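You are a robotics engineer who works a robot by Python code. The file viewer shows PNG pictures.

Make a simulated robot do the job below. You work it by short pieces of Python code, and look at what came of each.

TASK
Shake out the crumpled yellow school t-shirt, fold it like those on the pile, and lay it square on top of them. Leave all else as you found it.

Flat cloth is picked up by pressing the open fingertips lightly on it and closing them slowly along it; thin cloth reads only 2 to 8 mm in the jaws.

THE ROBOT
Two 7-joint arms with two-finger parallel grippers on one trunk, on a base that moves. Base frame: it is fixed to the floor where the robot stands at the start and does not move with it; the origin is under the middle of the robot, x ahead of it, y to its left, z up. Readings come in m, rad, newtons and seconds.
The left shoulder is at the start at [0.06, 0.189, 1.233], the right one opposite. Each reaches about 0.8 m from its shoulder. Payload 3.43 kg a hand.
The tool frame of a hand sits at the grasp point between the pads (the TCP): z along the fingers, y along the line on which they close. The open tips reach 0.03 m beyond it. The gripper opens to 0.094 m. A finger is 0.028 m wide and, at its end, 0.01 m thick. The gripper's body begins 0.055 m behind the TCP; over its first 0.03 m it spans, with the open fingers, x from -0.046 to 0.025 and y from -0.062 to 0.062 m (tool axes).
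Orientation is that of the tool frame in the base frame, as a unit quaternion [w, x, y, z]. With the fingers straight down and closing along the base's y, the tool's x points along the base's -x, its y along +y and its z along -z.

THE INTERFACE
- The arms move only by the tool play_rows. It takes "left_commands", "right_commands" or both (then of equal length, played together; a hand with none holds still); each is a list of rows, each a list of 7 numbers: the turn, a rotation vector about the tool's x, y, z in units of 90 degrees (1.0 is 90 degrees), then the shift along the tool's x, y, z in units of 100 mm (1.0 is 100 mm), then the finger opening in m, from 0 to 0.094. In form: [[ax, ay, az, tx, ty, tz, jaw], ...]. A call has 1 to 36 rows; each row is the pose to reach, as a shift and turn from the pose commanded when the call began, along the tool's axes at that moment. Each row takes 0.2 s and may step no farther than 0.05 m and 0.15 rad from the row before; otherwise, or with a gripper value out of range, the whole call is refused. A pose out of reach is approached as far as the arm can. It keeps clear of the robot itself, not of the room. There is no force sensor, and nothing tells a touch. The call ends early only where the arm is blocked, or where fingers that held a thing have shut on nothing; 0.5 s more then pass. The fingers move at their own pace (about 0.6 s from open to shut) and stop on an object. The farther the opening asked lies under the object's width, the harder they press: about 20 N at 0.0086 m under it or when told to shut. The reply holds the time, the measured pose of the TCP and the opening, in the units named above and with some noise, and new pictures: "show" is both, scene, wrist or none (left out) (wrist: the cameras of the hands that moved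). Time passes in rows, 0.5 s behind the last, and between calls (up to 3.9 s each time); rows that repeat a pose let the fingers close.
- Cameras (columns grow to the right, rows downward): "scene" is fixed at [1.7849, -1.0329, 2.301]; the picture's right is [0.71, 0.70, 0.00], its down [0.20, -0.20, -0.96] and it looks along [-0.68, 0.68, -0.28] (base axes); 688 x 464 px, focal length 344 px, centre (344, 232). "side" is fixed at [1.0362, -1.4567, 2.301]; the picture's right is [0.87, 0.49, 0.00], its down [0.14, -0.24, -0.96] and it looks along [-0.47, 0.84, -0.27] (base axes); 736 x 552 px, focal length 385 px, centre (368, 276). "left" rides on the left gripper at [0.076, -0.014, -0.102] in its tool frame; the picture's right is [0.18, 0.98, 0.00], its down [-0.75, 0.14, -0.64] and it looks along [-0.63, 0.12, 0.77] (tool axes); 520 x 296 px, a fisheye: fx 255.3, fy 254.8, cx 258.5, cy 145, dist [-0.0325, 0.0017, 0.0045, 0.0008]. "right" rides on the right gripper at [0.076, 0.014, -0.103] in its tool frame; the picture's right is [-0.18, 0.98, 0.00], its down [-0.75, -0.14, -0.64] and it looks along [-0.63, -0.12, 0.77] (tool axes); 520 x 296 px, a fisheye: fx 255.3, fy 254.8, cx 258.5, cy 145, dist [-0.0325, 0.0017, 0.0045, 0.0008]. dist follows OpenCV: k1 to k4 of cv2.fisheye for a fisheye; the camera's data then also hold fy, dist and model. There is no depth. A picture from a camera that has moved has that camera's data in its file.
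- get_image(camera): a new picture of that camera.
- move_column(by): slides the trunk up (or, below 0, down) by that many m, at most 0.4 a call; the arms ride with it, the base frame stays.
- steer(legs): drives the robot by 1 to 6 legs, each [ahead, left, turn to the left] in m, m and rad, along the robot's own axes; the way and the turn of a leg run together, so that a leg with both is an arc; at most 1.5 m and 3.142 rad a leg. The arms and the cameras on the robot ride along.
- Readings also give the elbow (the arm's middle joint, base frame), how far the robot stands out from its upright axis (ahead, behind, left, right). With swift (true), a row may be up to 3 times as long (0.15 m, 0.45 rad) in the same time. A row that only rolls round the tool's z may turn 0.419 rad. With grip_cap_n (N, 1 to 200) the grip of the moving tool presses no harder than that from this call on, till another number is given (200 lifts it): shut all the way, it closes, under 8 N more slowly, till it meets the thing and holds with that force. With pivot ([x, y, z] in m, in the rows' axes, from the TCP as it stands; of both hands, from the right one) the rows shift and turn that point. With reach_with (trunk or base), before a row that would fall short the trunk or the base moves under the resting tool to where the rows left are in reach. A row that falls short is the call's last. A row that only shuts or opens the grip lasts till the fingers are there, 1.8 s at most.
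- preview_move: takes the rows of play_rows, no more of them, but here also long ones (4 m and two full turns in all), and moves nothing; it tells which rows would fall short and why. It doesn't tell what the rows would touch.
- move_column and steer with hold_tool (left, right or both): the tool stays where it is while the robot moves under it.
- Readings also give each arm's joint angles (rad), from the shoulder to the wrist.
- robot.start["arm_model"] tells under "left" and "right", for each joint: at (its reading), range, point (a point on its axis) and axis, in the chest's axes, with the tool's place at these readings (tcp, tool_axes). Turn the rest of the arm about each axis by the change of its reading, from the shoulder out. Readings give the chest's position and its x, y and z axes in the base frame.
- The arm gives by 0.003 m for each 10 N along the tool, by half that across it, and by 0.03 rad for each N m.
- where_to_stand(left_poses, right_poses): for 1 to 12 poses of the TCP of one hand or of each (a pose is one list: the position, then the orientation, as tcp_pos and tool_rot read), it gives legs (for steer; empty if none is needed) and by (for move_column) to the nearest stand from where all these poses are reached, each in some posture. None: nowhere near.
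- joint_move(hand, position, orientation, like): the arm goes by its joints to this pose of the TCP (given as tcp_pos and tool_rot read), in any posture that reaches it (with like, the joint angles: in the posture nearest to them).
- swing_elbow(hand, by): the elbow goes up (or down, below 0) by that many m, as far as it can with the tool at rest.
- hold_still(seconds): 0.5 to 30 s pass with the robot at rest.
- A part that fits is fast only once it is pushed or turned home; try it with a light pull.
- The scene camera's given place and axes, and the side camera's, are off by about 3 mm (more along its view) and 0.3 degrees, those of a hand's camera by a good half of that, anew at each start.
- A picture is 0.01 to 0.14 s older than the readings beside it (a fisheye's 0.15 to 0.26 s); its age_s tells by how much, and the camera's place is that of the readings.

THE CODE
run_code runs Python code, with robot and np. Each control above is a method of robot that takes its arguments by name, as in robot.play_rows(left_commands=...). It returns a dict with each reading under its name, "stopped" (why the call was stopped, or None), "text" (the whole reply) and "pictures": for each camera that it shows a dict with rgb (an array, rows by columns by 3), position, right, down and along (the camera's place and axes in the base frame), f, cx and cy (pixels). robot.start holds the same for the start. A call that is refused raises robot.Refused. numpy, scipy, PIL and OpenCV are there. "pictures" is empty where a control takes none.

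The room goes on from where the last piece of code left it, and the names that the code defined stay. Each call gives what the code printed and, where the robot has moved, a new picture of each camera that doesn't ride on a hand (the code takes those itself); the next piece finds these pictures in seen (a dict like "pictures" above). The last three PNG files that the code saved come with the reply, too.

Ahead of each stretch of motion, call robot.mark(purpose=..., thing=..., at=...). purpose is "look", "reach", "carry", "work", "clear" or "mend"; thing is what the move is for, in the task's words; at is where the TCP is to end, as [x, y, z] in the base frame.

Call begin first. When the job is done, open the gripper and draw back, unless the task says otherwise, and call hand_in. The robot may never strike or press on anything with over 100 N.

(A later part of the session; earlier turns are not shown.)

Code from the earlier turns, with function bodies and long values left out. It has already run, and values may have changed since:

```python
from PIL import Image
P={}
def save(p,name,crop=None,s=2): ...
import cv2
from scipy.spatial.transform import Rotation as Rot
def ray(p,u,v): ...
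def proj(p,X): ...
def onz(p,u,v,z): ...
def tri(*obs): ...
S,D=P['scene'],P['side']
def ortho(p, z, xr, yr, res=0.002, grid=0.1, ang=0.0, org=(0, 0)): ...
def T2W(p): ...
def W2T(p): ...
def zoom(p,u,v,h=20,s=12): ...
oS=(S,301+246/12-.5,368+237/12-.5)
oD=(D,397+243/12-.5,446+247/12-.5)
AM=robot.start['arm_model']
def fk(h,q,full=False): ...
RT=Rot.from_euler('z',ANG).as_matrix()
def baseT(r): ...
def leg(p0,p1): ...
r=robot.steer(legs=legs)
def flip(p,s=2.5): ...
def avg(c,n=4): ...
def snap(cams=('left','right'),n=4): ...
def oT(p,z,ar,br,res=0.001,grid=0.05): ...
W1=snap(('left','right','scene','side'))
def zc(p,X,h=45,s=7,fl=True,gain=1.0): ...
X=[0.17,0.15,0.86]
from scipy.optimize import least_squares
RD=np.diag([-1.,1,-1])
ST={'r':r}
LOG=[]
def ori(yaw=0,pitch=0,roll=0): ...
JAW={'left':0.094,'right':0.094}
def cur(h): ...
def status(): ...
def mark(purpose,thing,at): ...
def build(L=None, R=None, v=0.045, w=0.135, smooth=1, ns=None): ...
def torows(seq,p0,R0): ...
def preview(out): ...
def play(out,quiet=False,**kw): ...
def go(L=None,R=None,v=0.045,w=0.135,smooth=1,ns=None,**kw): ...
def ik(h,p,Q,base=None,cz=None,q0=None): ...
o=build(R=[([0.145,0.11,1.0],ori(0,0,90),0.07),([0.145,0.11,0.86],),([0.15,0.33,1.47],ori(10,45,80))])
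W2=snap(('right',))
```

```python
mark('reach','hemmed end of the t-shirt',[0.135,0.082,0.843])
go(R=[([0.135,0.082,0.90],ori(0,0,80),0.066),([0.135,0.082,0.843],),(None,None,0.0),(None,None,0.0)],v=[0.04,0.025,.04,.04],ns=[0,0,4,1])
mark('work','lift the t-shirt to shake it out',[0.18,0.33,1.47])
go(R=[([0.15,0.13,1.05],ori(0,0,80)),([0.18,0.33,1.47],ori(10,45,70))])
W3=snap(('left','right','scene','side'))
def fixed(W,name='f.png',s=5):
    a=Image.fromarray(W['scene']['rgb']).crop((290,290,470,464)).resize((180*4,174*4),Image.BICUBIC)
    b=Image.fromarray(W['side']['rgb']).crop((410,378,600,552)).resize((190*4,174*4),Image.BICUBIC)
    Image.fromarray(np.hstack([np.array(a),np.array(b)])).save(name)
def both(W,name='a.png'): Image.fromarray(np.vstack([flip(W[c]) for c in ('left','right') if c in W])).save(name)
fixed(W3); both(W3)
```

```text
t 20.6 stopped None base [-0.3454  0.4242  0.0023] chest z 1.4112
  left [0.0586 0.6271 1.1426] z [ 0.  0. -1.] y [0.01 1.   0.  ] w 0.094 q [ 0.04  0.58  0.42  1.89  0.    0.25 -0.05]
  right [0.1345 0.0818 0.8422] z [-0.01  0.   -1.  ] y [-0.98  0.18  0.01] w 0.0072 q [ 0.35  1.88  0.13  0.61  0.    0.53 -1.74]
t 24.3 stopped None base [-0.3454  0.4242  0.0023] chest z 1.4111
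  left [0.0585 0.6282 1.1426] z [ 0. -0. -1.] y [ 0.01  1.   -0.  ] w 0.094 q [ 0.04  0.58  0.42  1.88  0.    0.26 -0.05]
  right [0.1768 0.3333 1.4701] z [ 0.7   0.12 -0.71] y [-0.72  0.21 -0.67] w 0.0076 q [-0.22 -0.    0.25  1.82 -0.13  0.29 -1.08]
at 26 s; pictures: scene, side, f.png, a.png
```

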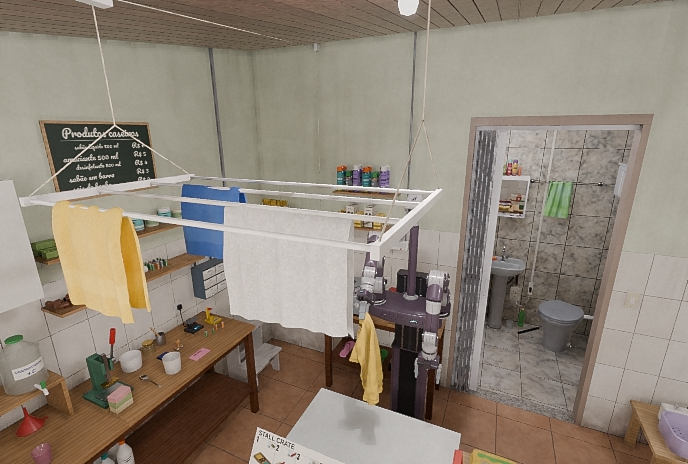

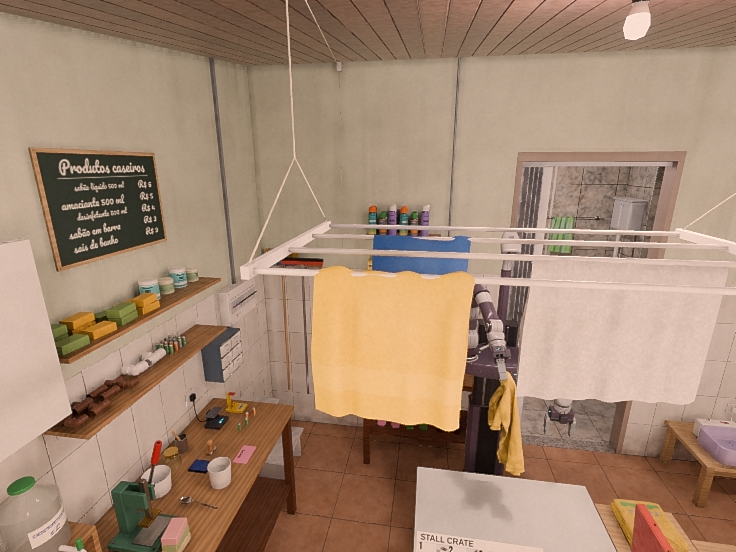

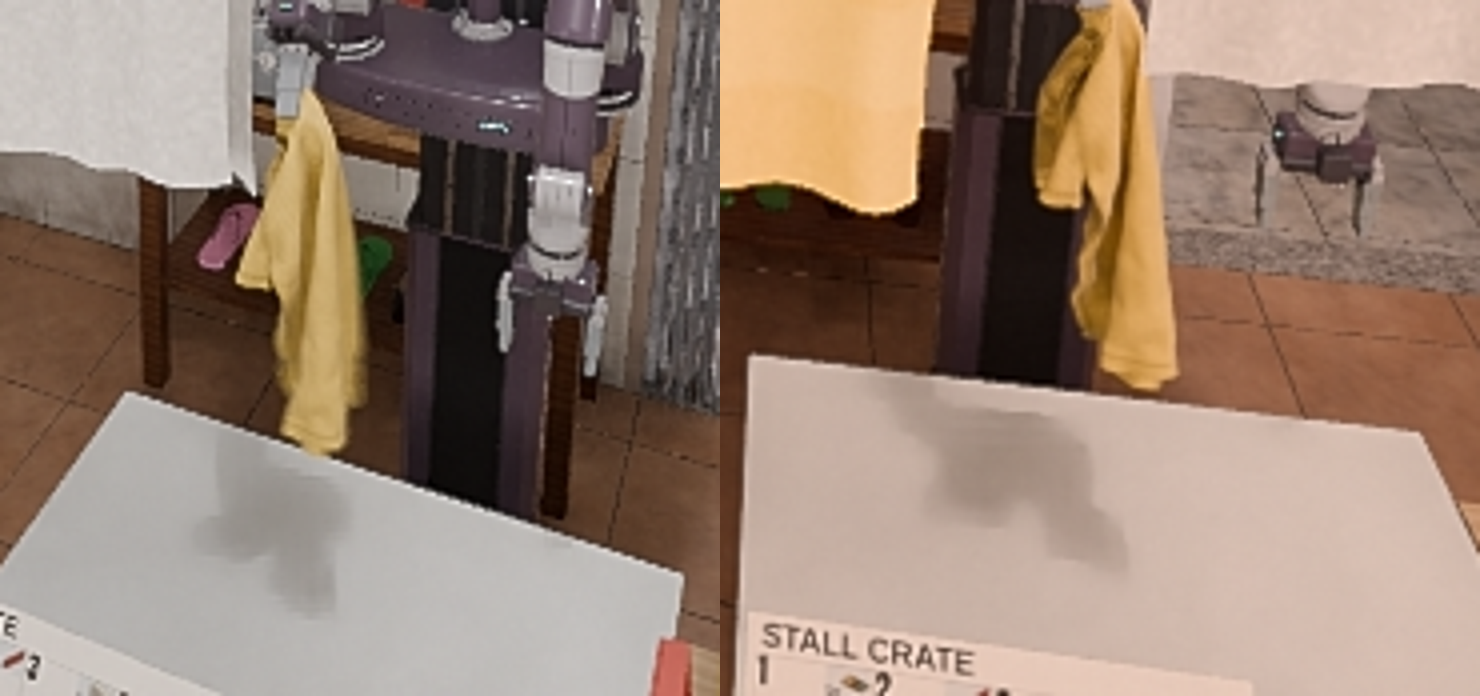

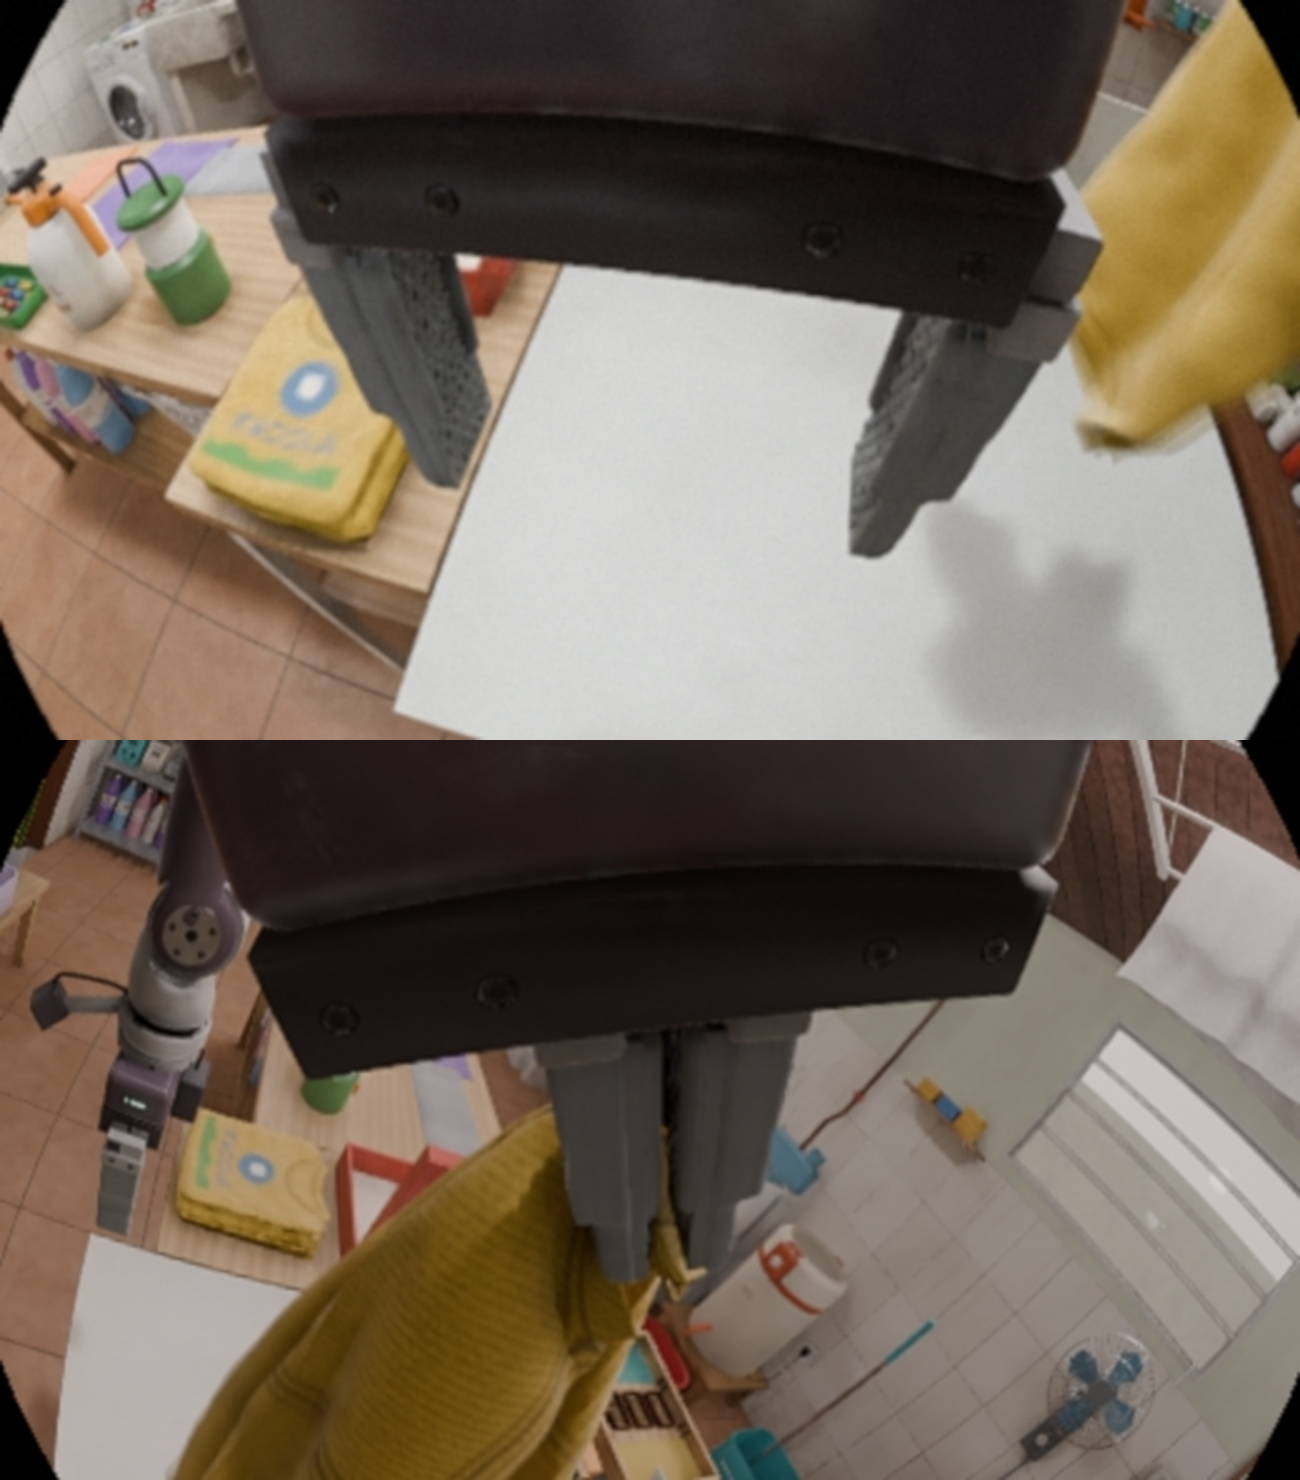

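```python
W3=snap(('left','right','scene','side'),3)
def crop(p,box,s,gain=1.,fl=False):
    a=np.array(Image.fromarray(p['rgb']).crop(box).resize((int((box[2]-box[0])*s),int((box[3]-box[1])*s)),Image.BICUBIC)).astype(float)*gain
    a=np.clip(a,0,255).astype(np.uint8); return a[::-1,::-1] if fl else a
Image.fromarray(np.hstack([crop(W3['scene'],(335,305,405,415),9),crop(W3['side'],(475,370,545,480),9)])).save('f.png')
both(W3)
Image.fromarray(oT(W3['right'],0.87,(0.05,0.45),(0.78,1.15),0.0005)).save('c.png')
```

```text
at 29 s; pictures: f.png, a.png, c.png
```

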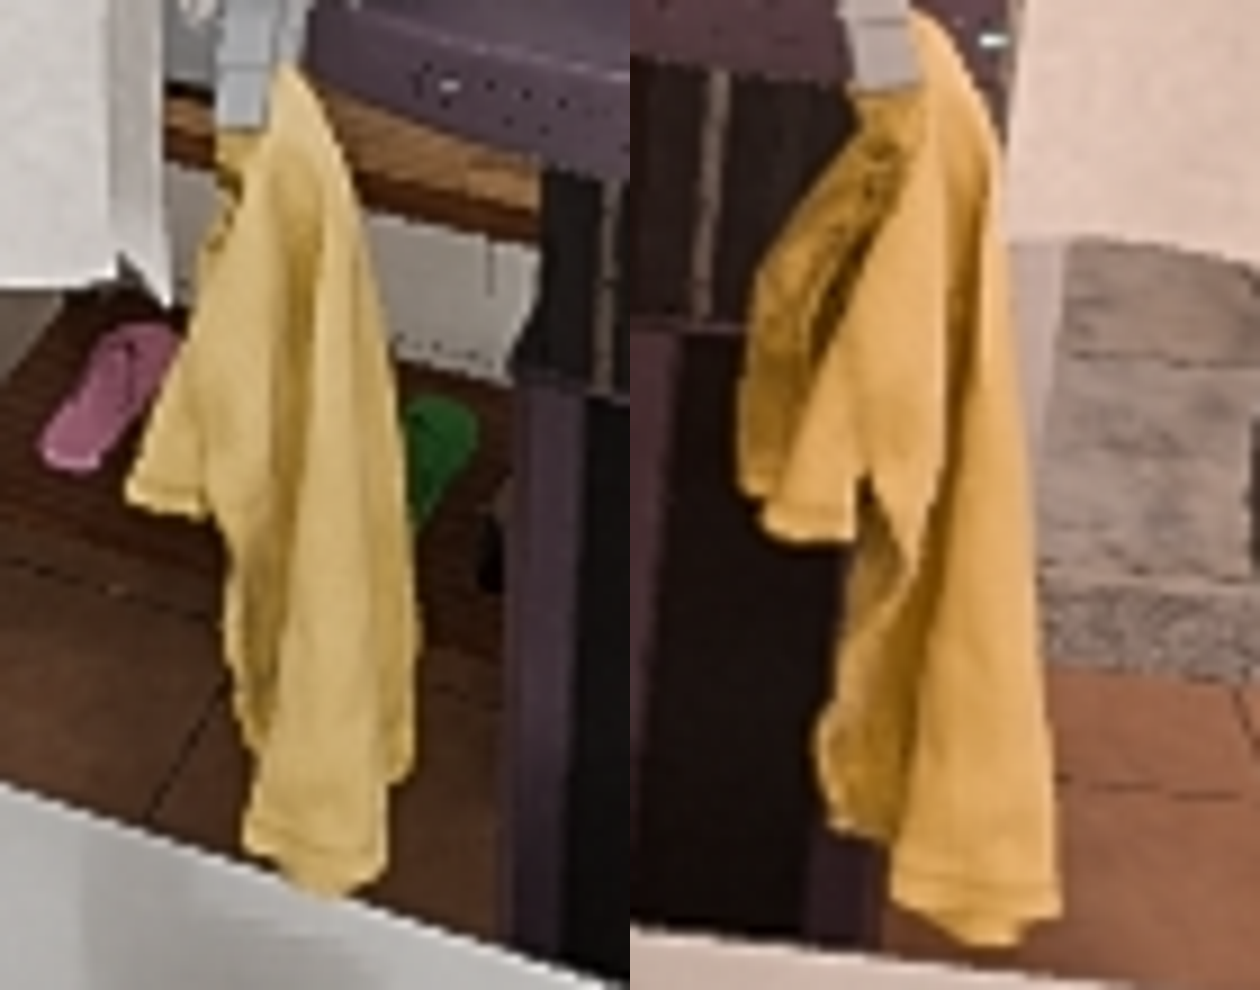

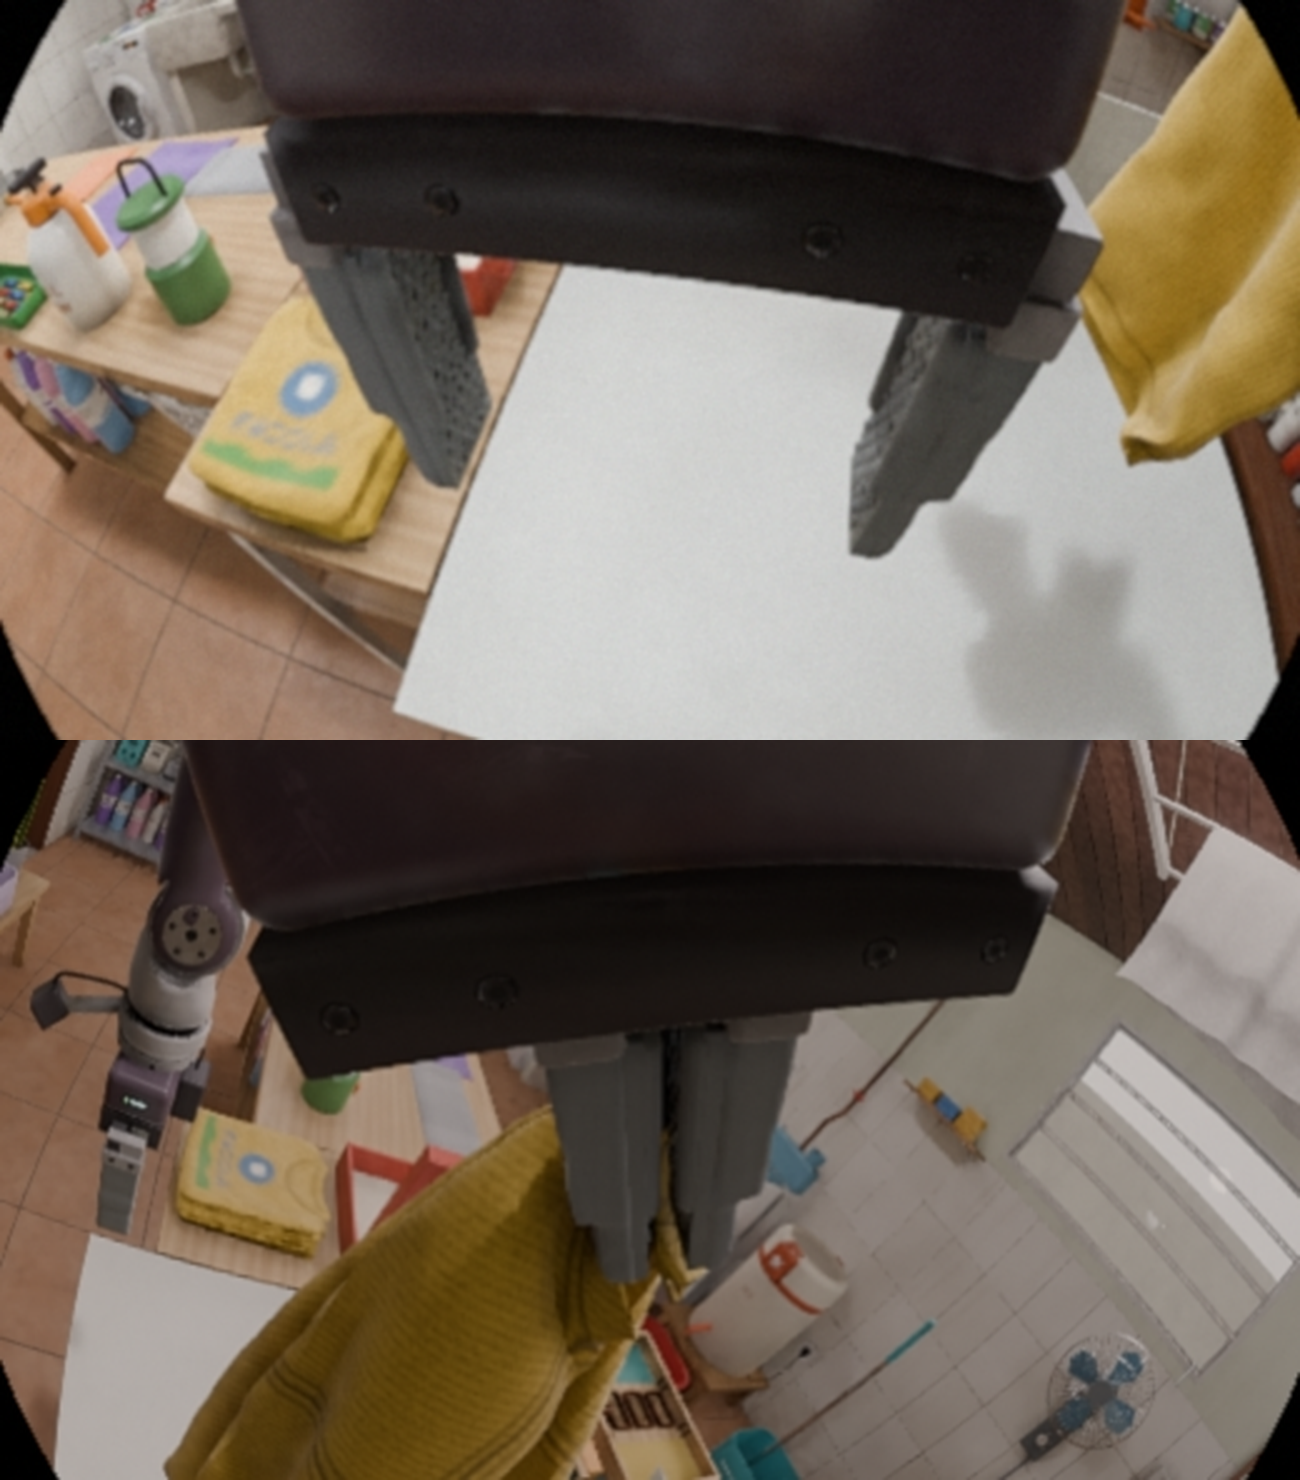

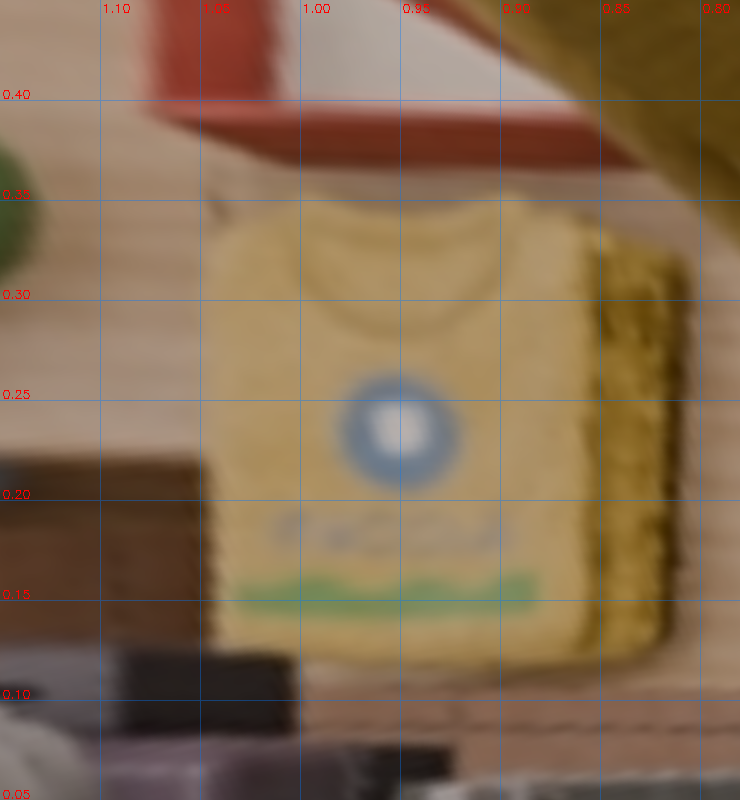

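```python
# correct the fixed cameras' small aim error using the table corners
def corr(p,obs):
    A=np.array([ray(p,u,v)[1] for (u,v),X in obs]); B=np.array([(T2W(X)-p['position'])/np.linalg.norm(T2W(X)-p['position']) for uv,X in obs])
    A=np.vstack([A,ray(p,p['cx'],p['cy'])[1]]); B=np.vstack([B,A[-1]+(B-A[:-1]).mean(0)])
    return Rot.align_vectors(B,A)[0]
C1=[0.002,0.001,0.80]; C2=[0.008,0.811,0.80]
COR={'scene':corr(S,[(oS[1:],C1),((440+255/12-.5,413+247/12-.5),C2)]),'side':corr(D,[(oD[1:],C1),((584.5,485.5),C2)])}
print({k:np.degrees(v.as_rotvec()) for k,v in COR.items()})
_avg=avg
def avg(c,n=4):
    p=_avg(c,n)
    if c in COR:
        for k in ('right','down','along'): p[k]=COR[c].apply(p[k])
    return p
W3=snap(('left','right','scene','side'),3); s_,d_=W3['scene'],W3['side']
def tT(*o): X,e=tri(*o); return W2T(X),e
print('tip',proj(s_,T2W([0.198,0.337,1.449])),proj(d_,T2W([0.198,0.337,1.449])))
print('flap a',tT((s_,349,359.5),(d_,489.5,427.3)))
print('flap b',tT((s_,357.3,361.7),(d_,499.5,429.5)))
print('flap a2',tT((s_,349,359.5),(d_,487.3,424)))
print('low',tT((s_,371,404),(d_,516,474.5)))
print('low l',tT((s_,362,398.5),(d_,504,469.5)),tT((s_,377.5,401),(d_,522.5,471)))
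print('bump',tT((s_,380.5,391),(d_,497,461)),tT((s_,361,386),(d_,497,461)))
def boost(a):
    g=a.astype(np.float32); bl=cv2.GaussianBlur(g,(0,0),25); return np.clip(128+(g-bl)*3.0+(bl-128)*0.5,0,255).astype(np.uint8)
Image.fromarray(boost(crop(W3['right'],(220,0,480,160),5,1.5,True))).save('a.png')
```

```text
{'scene': array([-0.2932,  0.103 ,  0.137 ]), 'side': array([-0.1971, -0.1014, -0.1742])}
tip [362.3619 319.8823] [503.3772 380.6236]
flap a (array([0.2494, 0.2912, 1.2552]), [0.0018, 0.0018])
flap b (array([0.2455, 0.3319, 1.2496]), [0.0008, 0.0008])
flap a2 (array([0.2344, 0.2856, 1.2513]), [0.0082, 0.0082])
low (array([0.2681, 0.4126, 1.0547]), [0.0008, 0.0008])
low l (array([0.262 , 0.3645, 1.0656]), [0.0008, 0.0008]) (array([0.2548, 0.4397, 1.0676]), [0.0034, 0.0034])
bump (array([0.0351, 0.384 , 0.9228]), [0.0079, 0.0079]) (array([0.219 , 0.3402, 1.082 ]), [0.0099, 0.0099])
at 29 s; pictures: a.png
```

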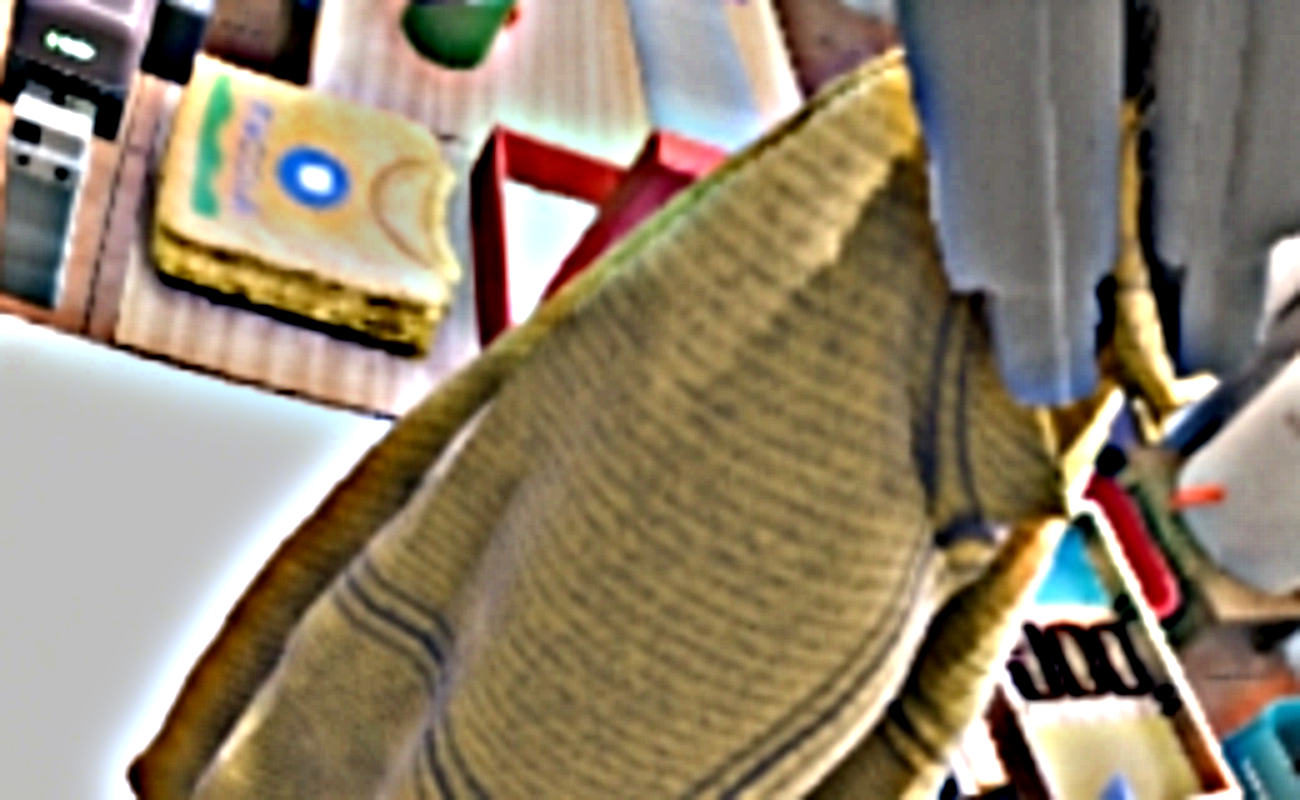

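```python
def uf(x,y,s=2.5): return 519-(x/s-0.5),295-(y/s-0.5)
l_=W3['left']
for q in [(1130,462),(1085,295),(1200,445),(1295,395)]:
    o=(l_,*uf(*q)); print(q,[tT(o,(s_,*a)) for a in [(371,404)]],[tT(o,(d_,*a)) for a in [(516,474.5)]])
    for t in (0.2,0.3,0.4,0.5):
        oo,dd=ray(*o); X=oo+dd*t; print('   ',W2T(X),proj(s_,X).round(1),proj(d_,X).round(1))
Image.fromarray(boost(crop(W3['left'],(0,90,110,296),5,1.0,True))).save('a.png')
Image.fromarray(np.hstack([boost(crop(W3['scene'],(335,305,405,415),9)),boost(crop(W3['side'],(475,370,545,480),9))])).save('f.png')
```

```text
(1130, 462) [(array([0.1819, 0.3738, 0.9817]), [0.0129, 0.0129])] [(array([0.1786, 0.4097, 0.9998]), [0.0318, 0.0318])]
    [0.078  0.4921 1.12  ] [398.8 372.5] [526.8 433. ]
    [0.126  0.4307 1.0573] [384.  385.4] [513.6 450.3]
    [0.174  0.3693 0.9946] [369.1 398.3] [500.  468.1]
    [0.2219 0.3079 0.9319] [354.3 411.2] [486.2 486.2]
(1085, 295) [(array([0.2545, 0.4077, 1.0427]), [0.0004, 0.0004])] [(array([0.2539, 0.4128, 1.0437]), [0.0042, 0.0042])]
    [0.119  0.5105 1.1436] [400.4 374.6] [534. 435.]
    [0.1875 0.4584 1.0927] [385.7 389.2] [524.  454.2]
    [0.256  0.4062 1.0418] [370.5 404.2] [513.5 474.4]
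    [0.3245 0.3541 0.9909] [354.9 419.7] [502.4 495.7]
(1200, 445) [(array([0.1804, 0.3609, 1.004 ]), [0.0361, 0.0361])] [(array([0.1815, 0.394 , 1.0232]), [0.0506, 0.0506])]
    [0.0746 0.4754 1.1359] [395.9 368.5] [523.2 429.2]
    [0.1209 0.4056 1.0812] [379.7 379.4] [508.1 444.6]
    [0.1672 0.3359 1.0265] [363.5 390.3] [492.7 460.2]
    [0.2135 0.2662 0.9718] [347.4 401.1] [476.9 476.3]
(1295, 395) [(array([0.1844, 0.3542, 1.0468]), [0.0664, 0.0664])] [(array([0.1912, 0.3765, 1.0628]), [0.0744, 0.0744])]
    [0.0731 0.4564 1.164 ] [392.6 362.7] [519.5 423.4]
    [0.1186 0.3772 1.1233] [374.8 370.6] [502.4 435.7]
    [0.1641 0.298  1.0826] [356.9 378.6] [484.9 448.4]
    [0.2096 0.2189 1.0418] [339.2 386.5] [467.1 461.4]
at 29 s; pictures: a.png, f.png
```

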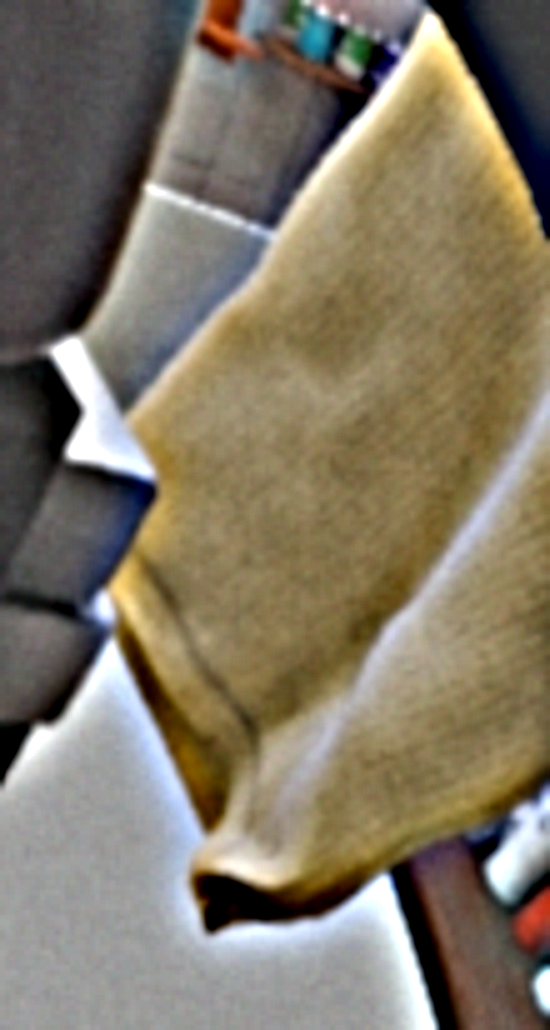

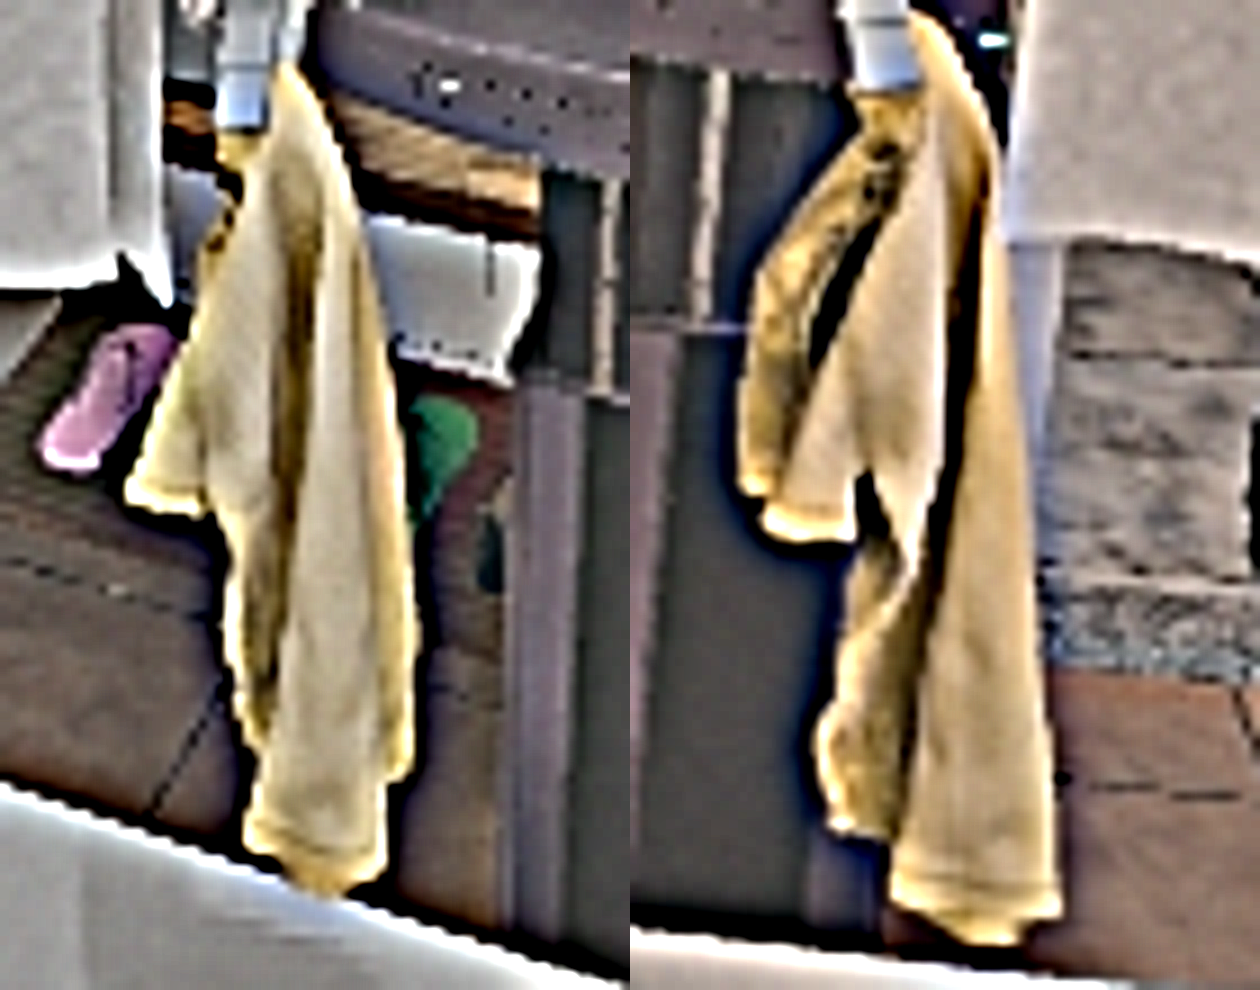

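```python
Rw=[([0.24,0.37,1.37],ori(10,30,-5))]; Lw=[([0.08,0.54,1.24],ori(-45,62,0),0.08)]
print(ik('right',*Rw[0][:2]),ik('left',*Lw[0][:2]))
for yaw in (-20,-45,-70):
    print(yaw,ik('left',[0.2,0.41,1.24],ori(yaw,80,0)))
o=build(Lw,Rw); preview(o)
```

```text
(array([-0.2685,  0.4728,  0.135 ,  1.532 , -0.1034,  0.4838,  0.2622]), 2.1657914075977918e-07) (array([ 0.228 ,  0.4893,  0.5119,  2.2132, -0.9852, -1.1206, -0.0675]), 1.2141535635000868e-07)
-20 (array([-0.4296,  0.6879,  0.6244,  1.7365,  0.0797, -1.3025, -0.0068]), 1.2923700540093307e-07)
-45 (array([-0.1767,  0.7116,  0.6193,  1.6413, -0.6359, -1.2578,  0.103 ]), 1.1583858716503797e-07)
-70 (array([-0.0339,  0.8966,  0.4284,  1.455 , -1.2732, -1.2745,  0.3519]), 1.715612007310505e-07)
10 rows; every row is in reach
at 29 s; pictures: scene, side
```

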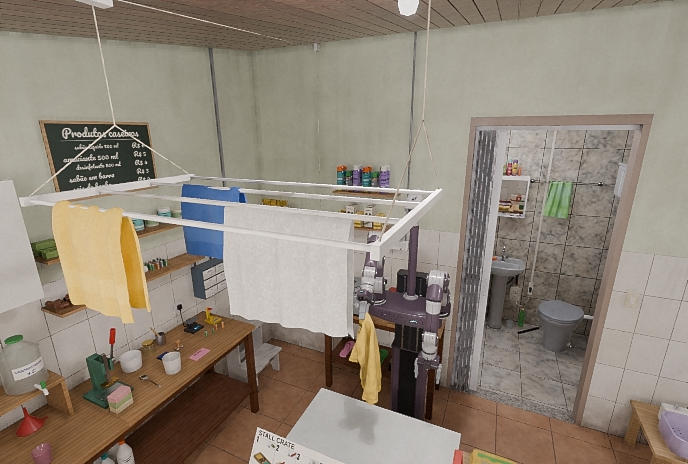

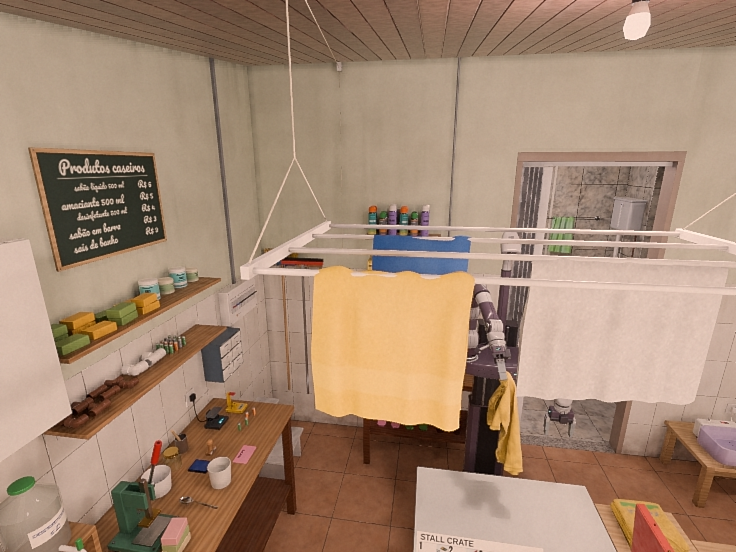

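```python
mark('reach','shoulder of the t-shirt',[0.19,0.42,1.24])
go(Lw,Rw,w=0.11)
```

```text
t 32.8 stopped None base [-0.3454  0.4242  0.0023] chest z 1.4119
  left [0.0792 0.5396 1.2411] z [ 0.62 -0.62 -0.47] y [0.71 0.71 0.  ] w 0.0792 q [ 0.23 -0.23  1.47  1.59  1.95  0.94 -2.82]
  right [0.2395 0.369  1.3699] z [ 0.49  0.09 -0.86] y [-0.1   0.99  0.05] w 0.0072 q [-0.27  0.39  0.3   1.43 -0.09  0.49  0.25]
at 33 s; pictures: scene, side
```

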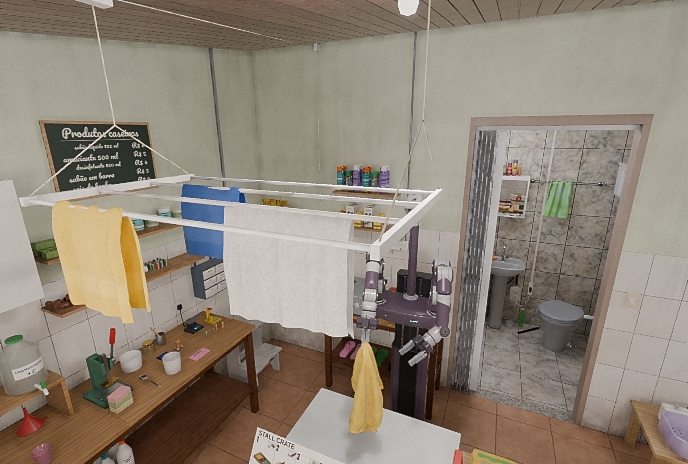

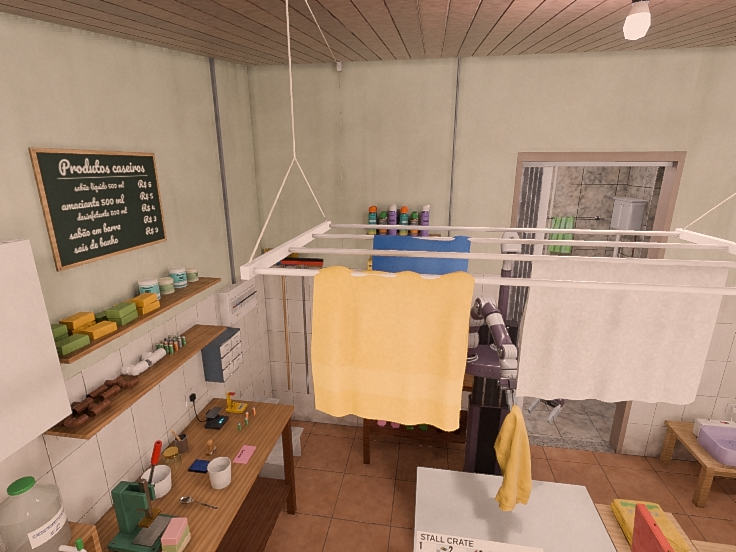

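```python
W4=snap(('left','right','scene','side'),3); both(W4)
def fx(W,X,name='f.png',h=60,w=45,s=8):
    o=[]
    for c in ('scene','side'):
        u,v=np.round(proj(W[c],T2W(X))).astype(int); o.append(crop(W[c],(u-w,v-h,u+w,v+h),s)); print(c,'crop origin',u-w,v-h,'scale',s)
    Image.fromarray(np.hstack(o)).save(name)
fx(W4,[0.24,0.37,1.15])
```

```text
scene crop origin 320 321 scale 8
side crop origin 461 389 scale 8
at 34 s; pictures: a.png, f.png
```

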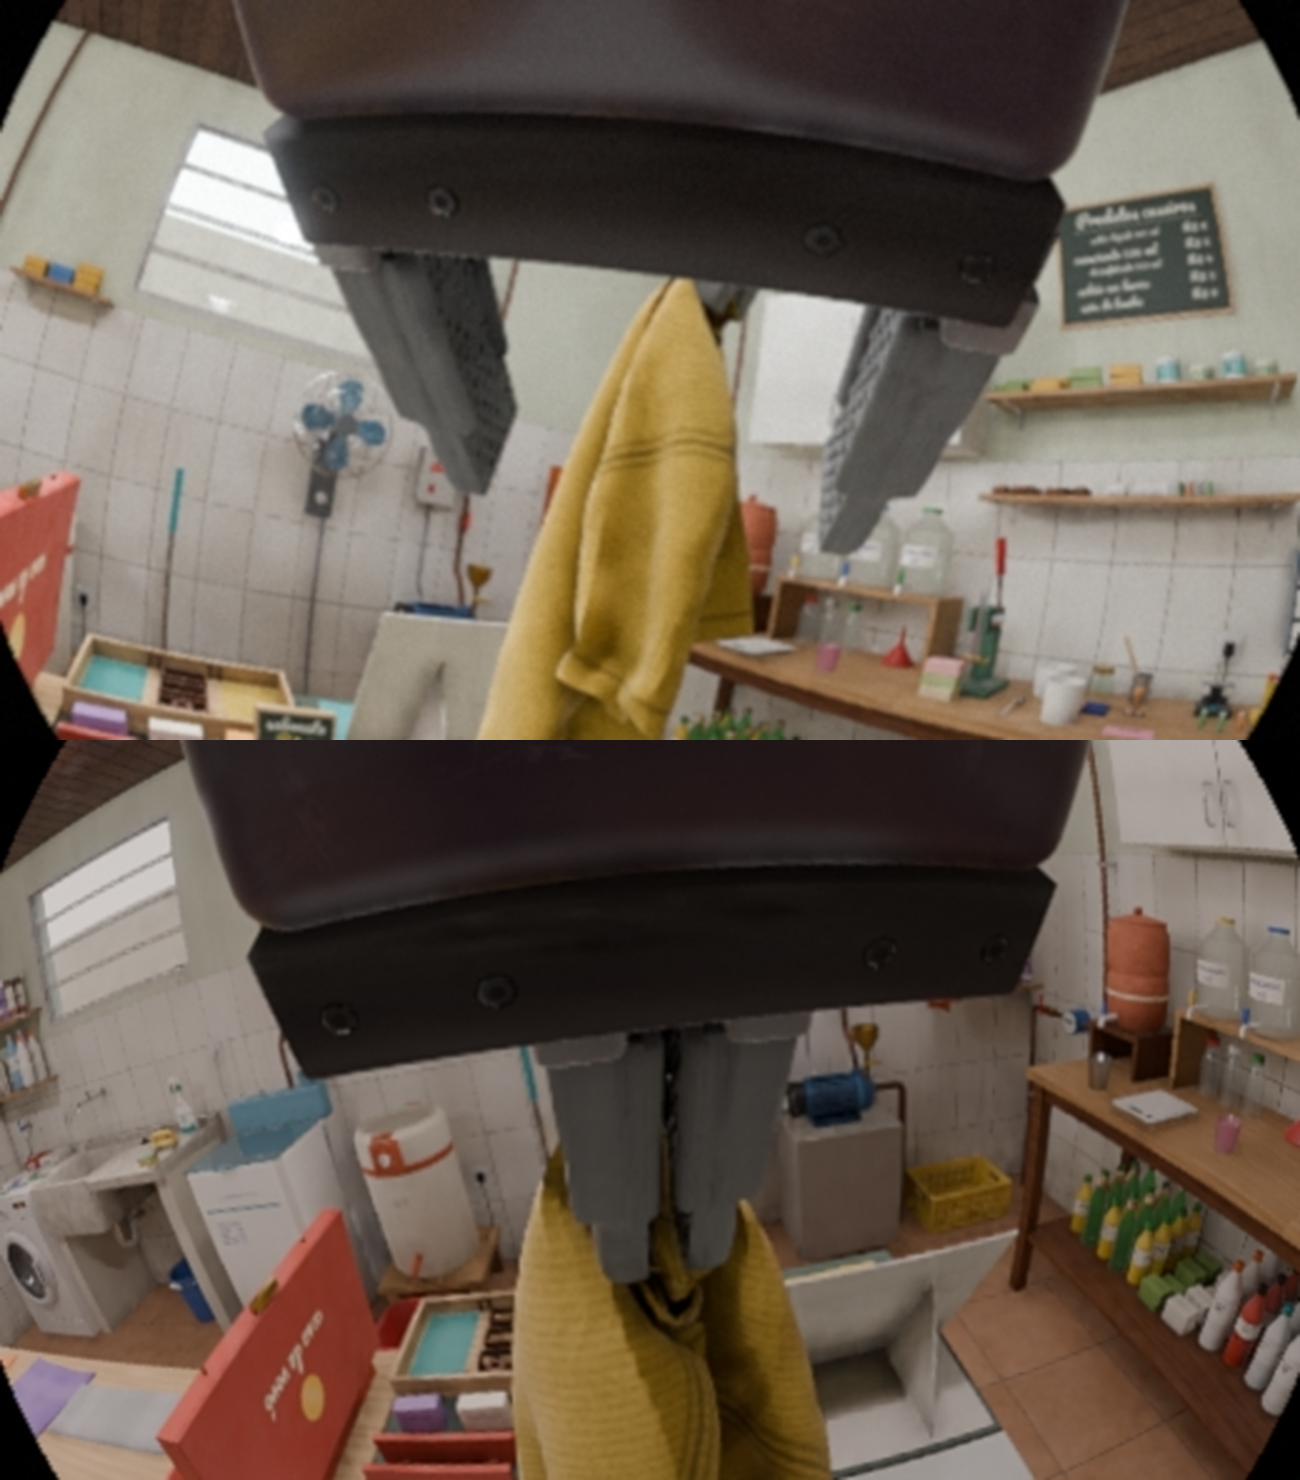

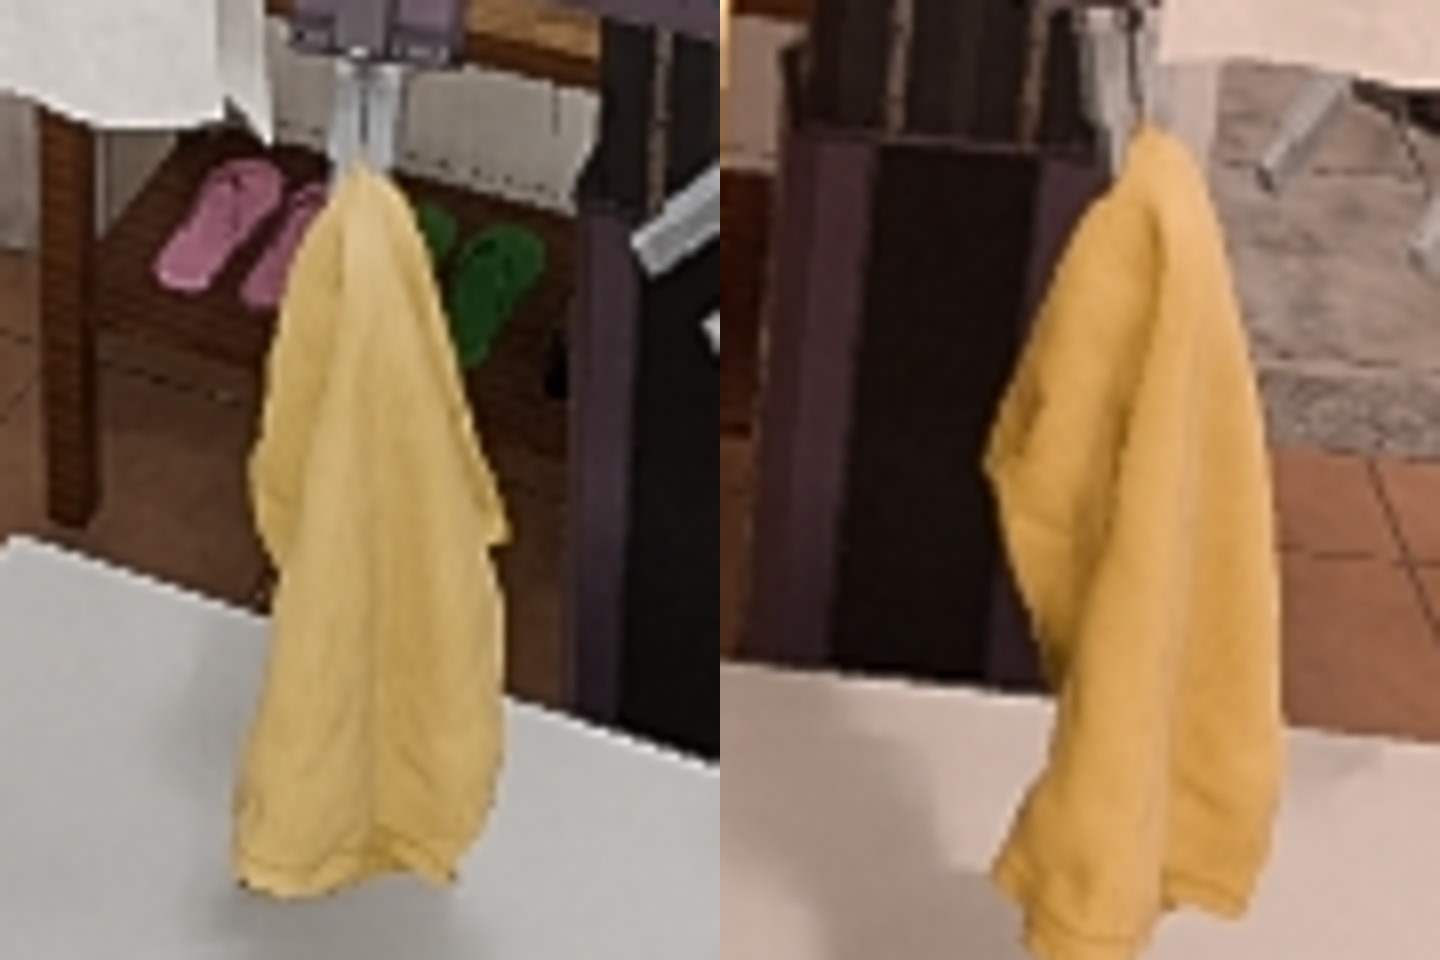

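```python
W4=snap(('left','right','scene','side'),3)
def big(p,box,s=5,gain=1.0,name=None,bo=False):
    # box in flipped pixel coords (x0,y0,x1,y1); draws ticks of flipped pixel coords
    a=np.ascontiguousarray(p['rgb'][::-1,::-1]); a=np.array(Image.fromarray(a).crop(box).resize((int((box[2]-box[0])*s),int((box[3]-box[1])*s)),Image.BICUBIC))
    a=np.clip(a.astype(float)*gain,0,255).astype(np.uint8)
    if bo:
        g=a.astype(np.float32); bl=cv2.GaussianBlur(g,(0,0),4*s); a=np.clip(g+(g-bl)*1.2,0,255).astype(np.uint8)
    for x in range((box[0]//20+1)*20,box[2],20):
        X=int((x-box[0]+.5)*s); cv2.line(a,(X,0),(X,10),(255,0,0),1); cv2.putText(a,str(x),(X-12,22),0,0.45,(255,0,0),1)
    for y in range((box[1]//20+1)*20,box[3],20):
        Y=int((y-box[1]+.5)*s); cv2.line(a,(0,Y),(10,Y),(255,0,0),1); cv2.putText(a,str(y),(12,Y+4),0,0.45,(255,0,0),1)
    if name: Image.fromarray(a).save(name)
    return a
def F(p,x,y): return (p,519-x,295-y)
def pf(p,X): return np.array([519,295])-proj(p,T2W(X))
Image.fromarray(np.hstack([big(W4['left'],(180,100,320,296),5,1.0,bo=True),big(W4['right'],(195,100,345,296),5,1.5,bo=True)])).save('a.png')
fx(W4,[0.24,0.37,1.15])
```

```text
scene crop origin 320 321 scale 8
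side crop origin 461 389 scale 8
at 34 s; pictures: a.png, f.png
```

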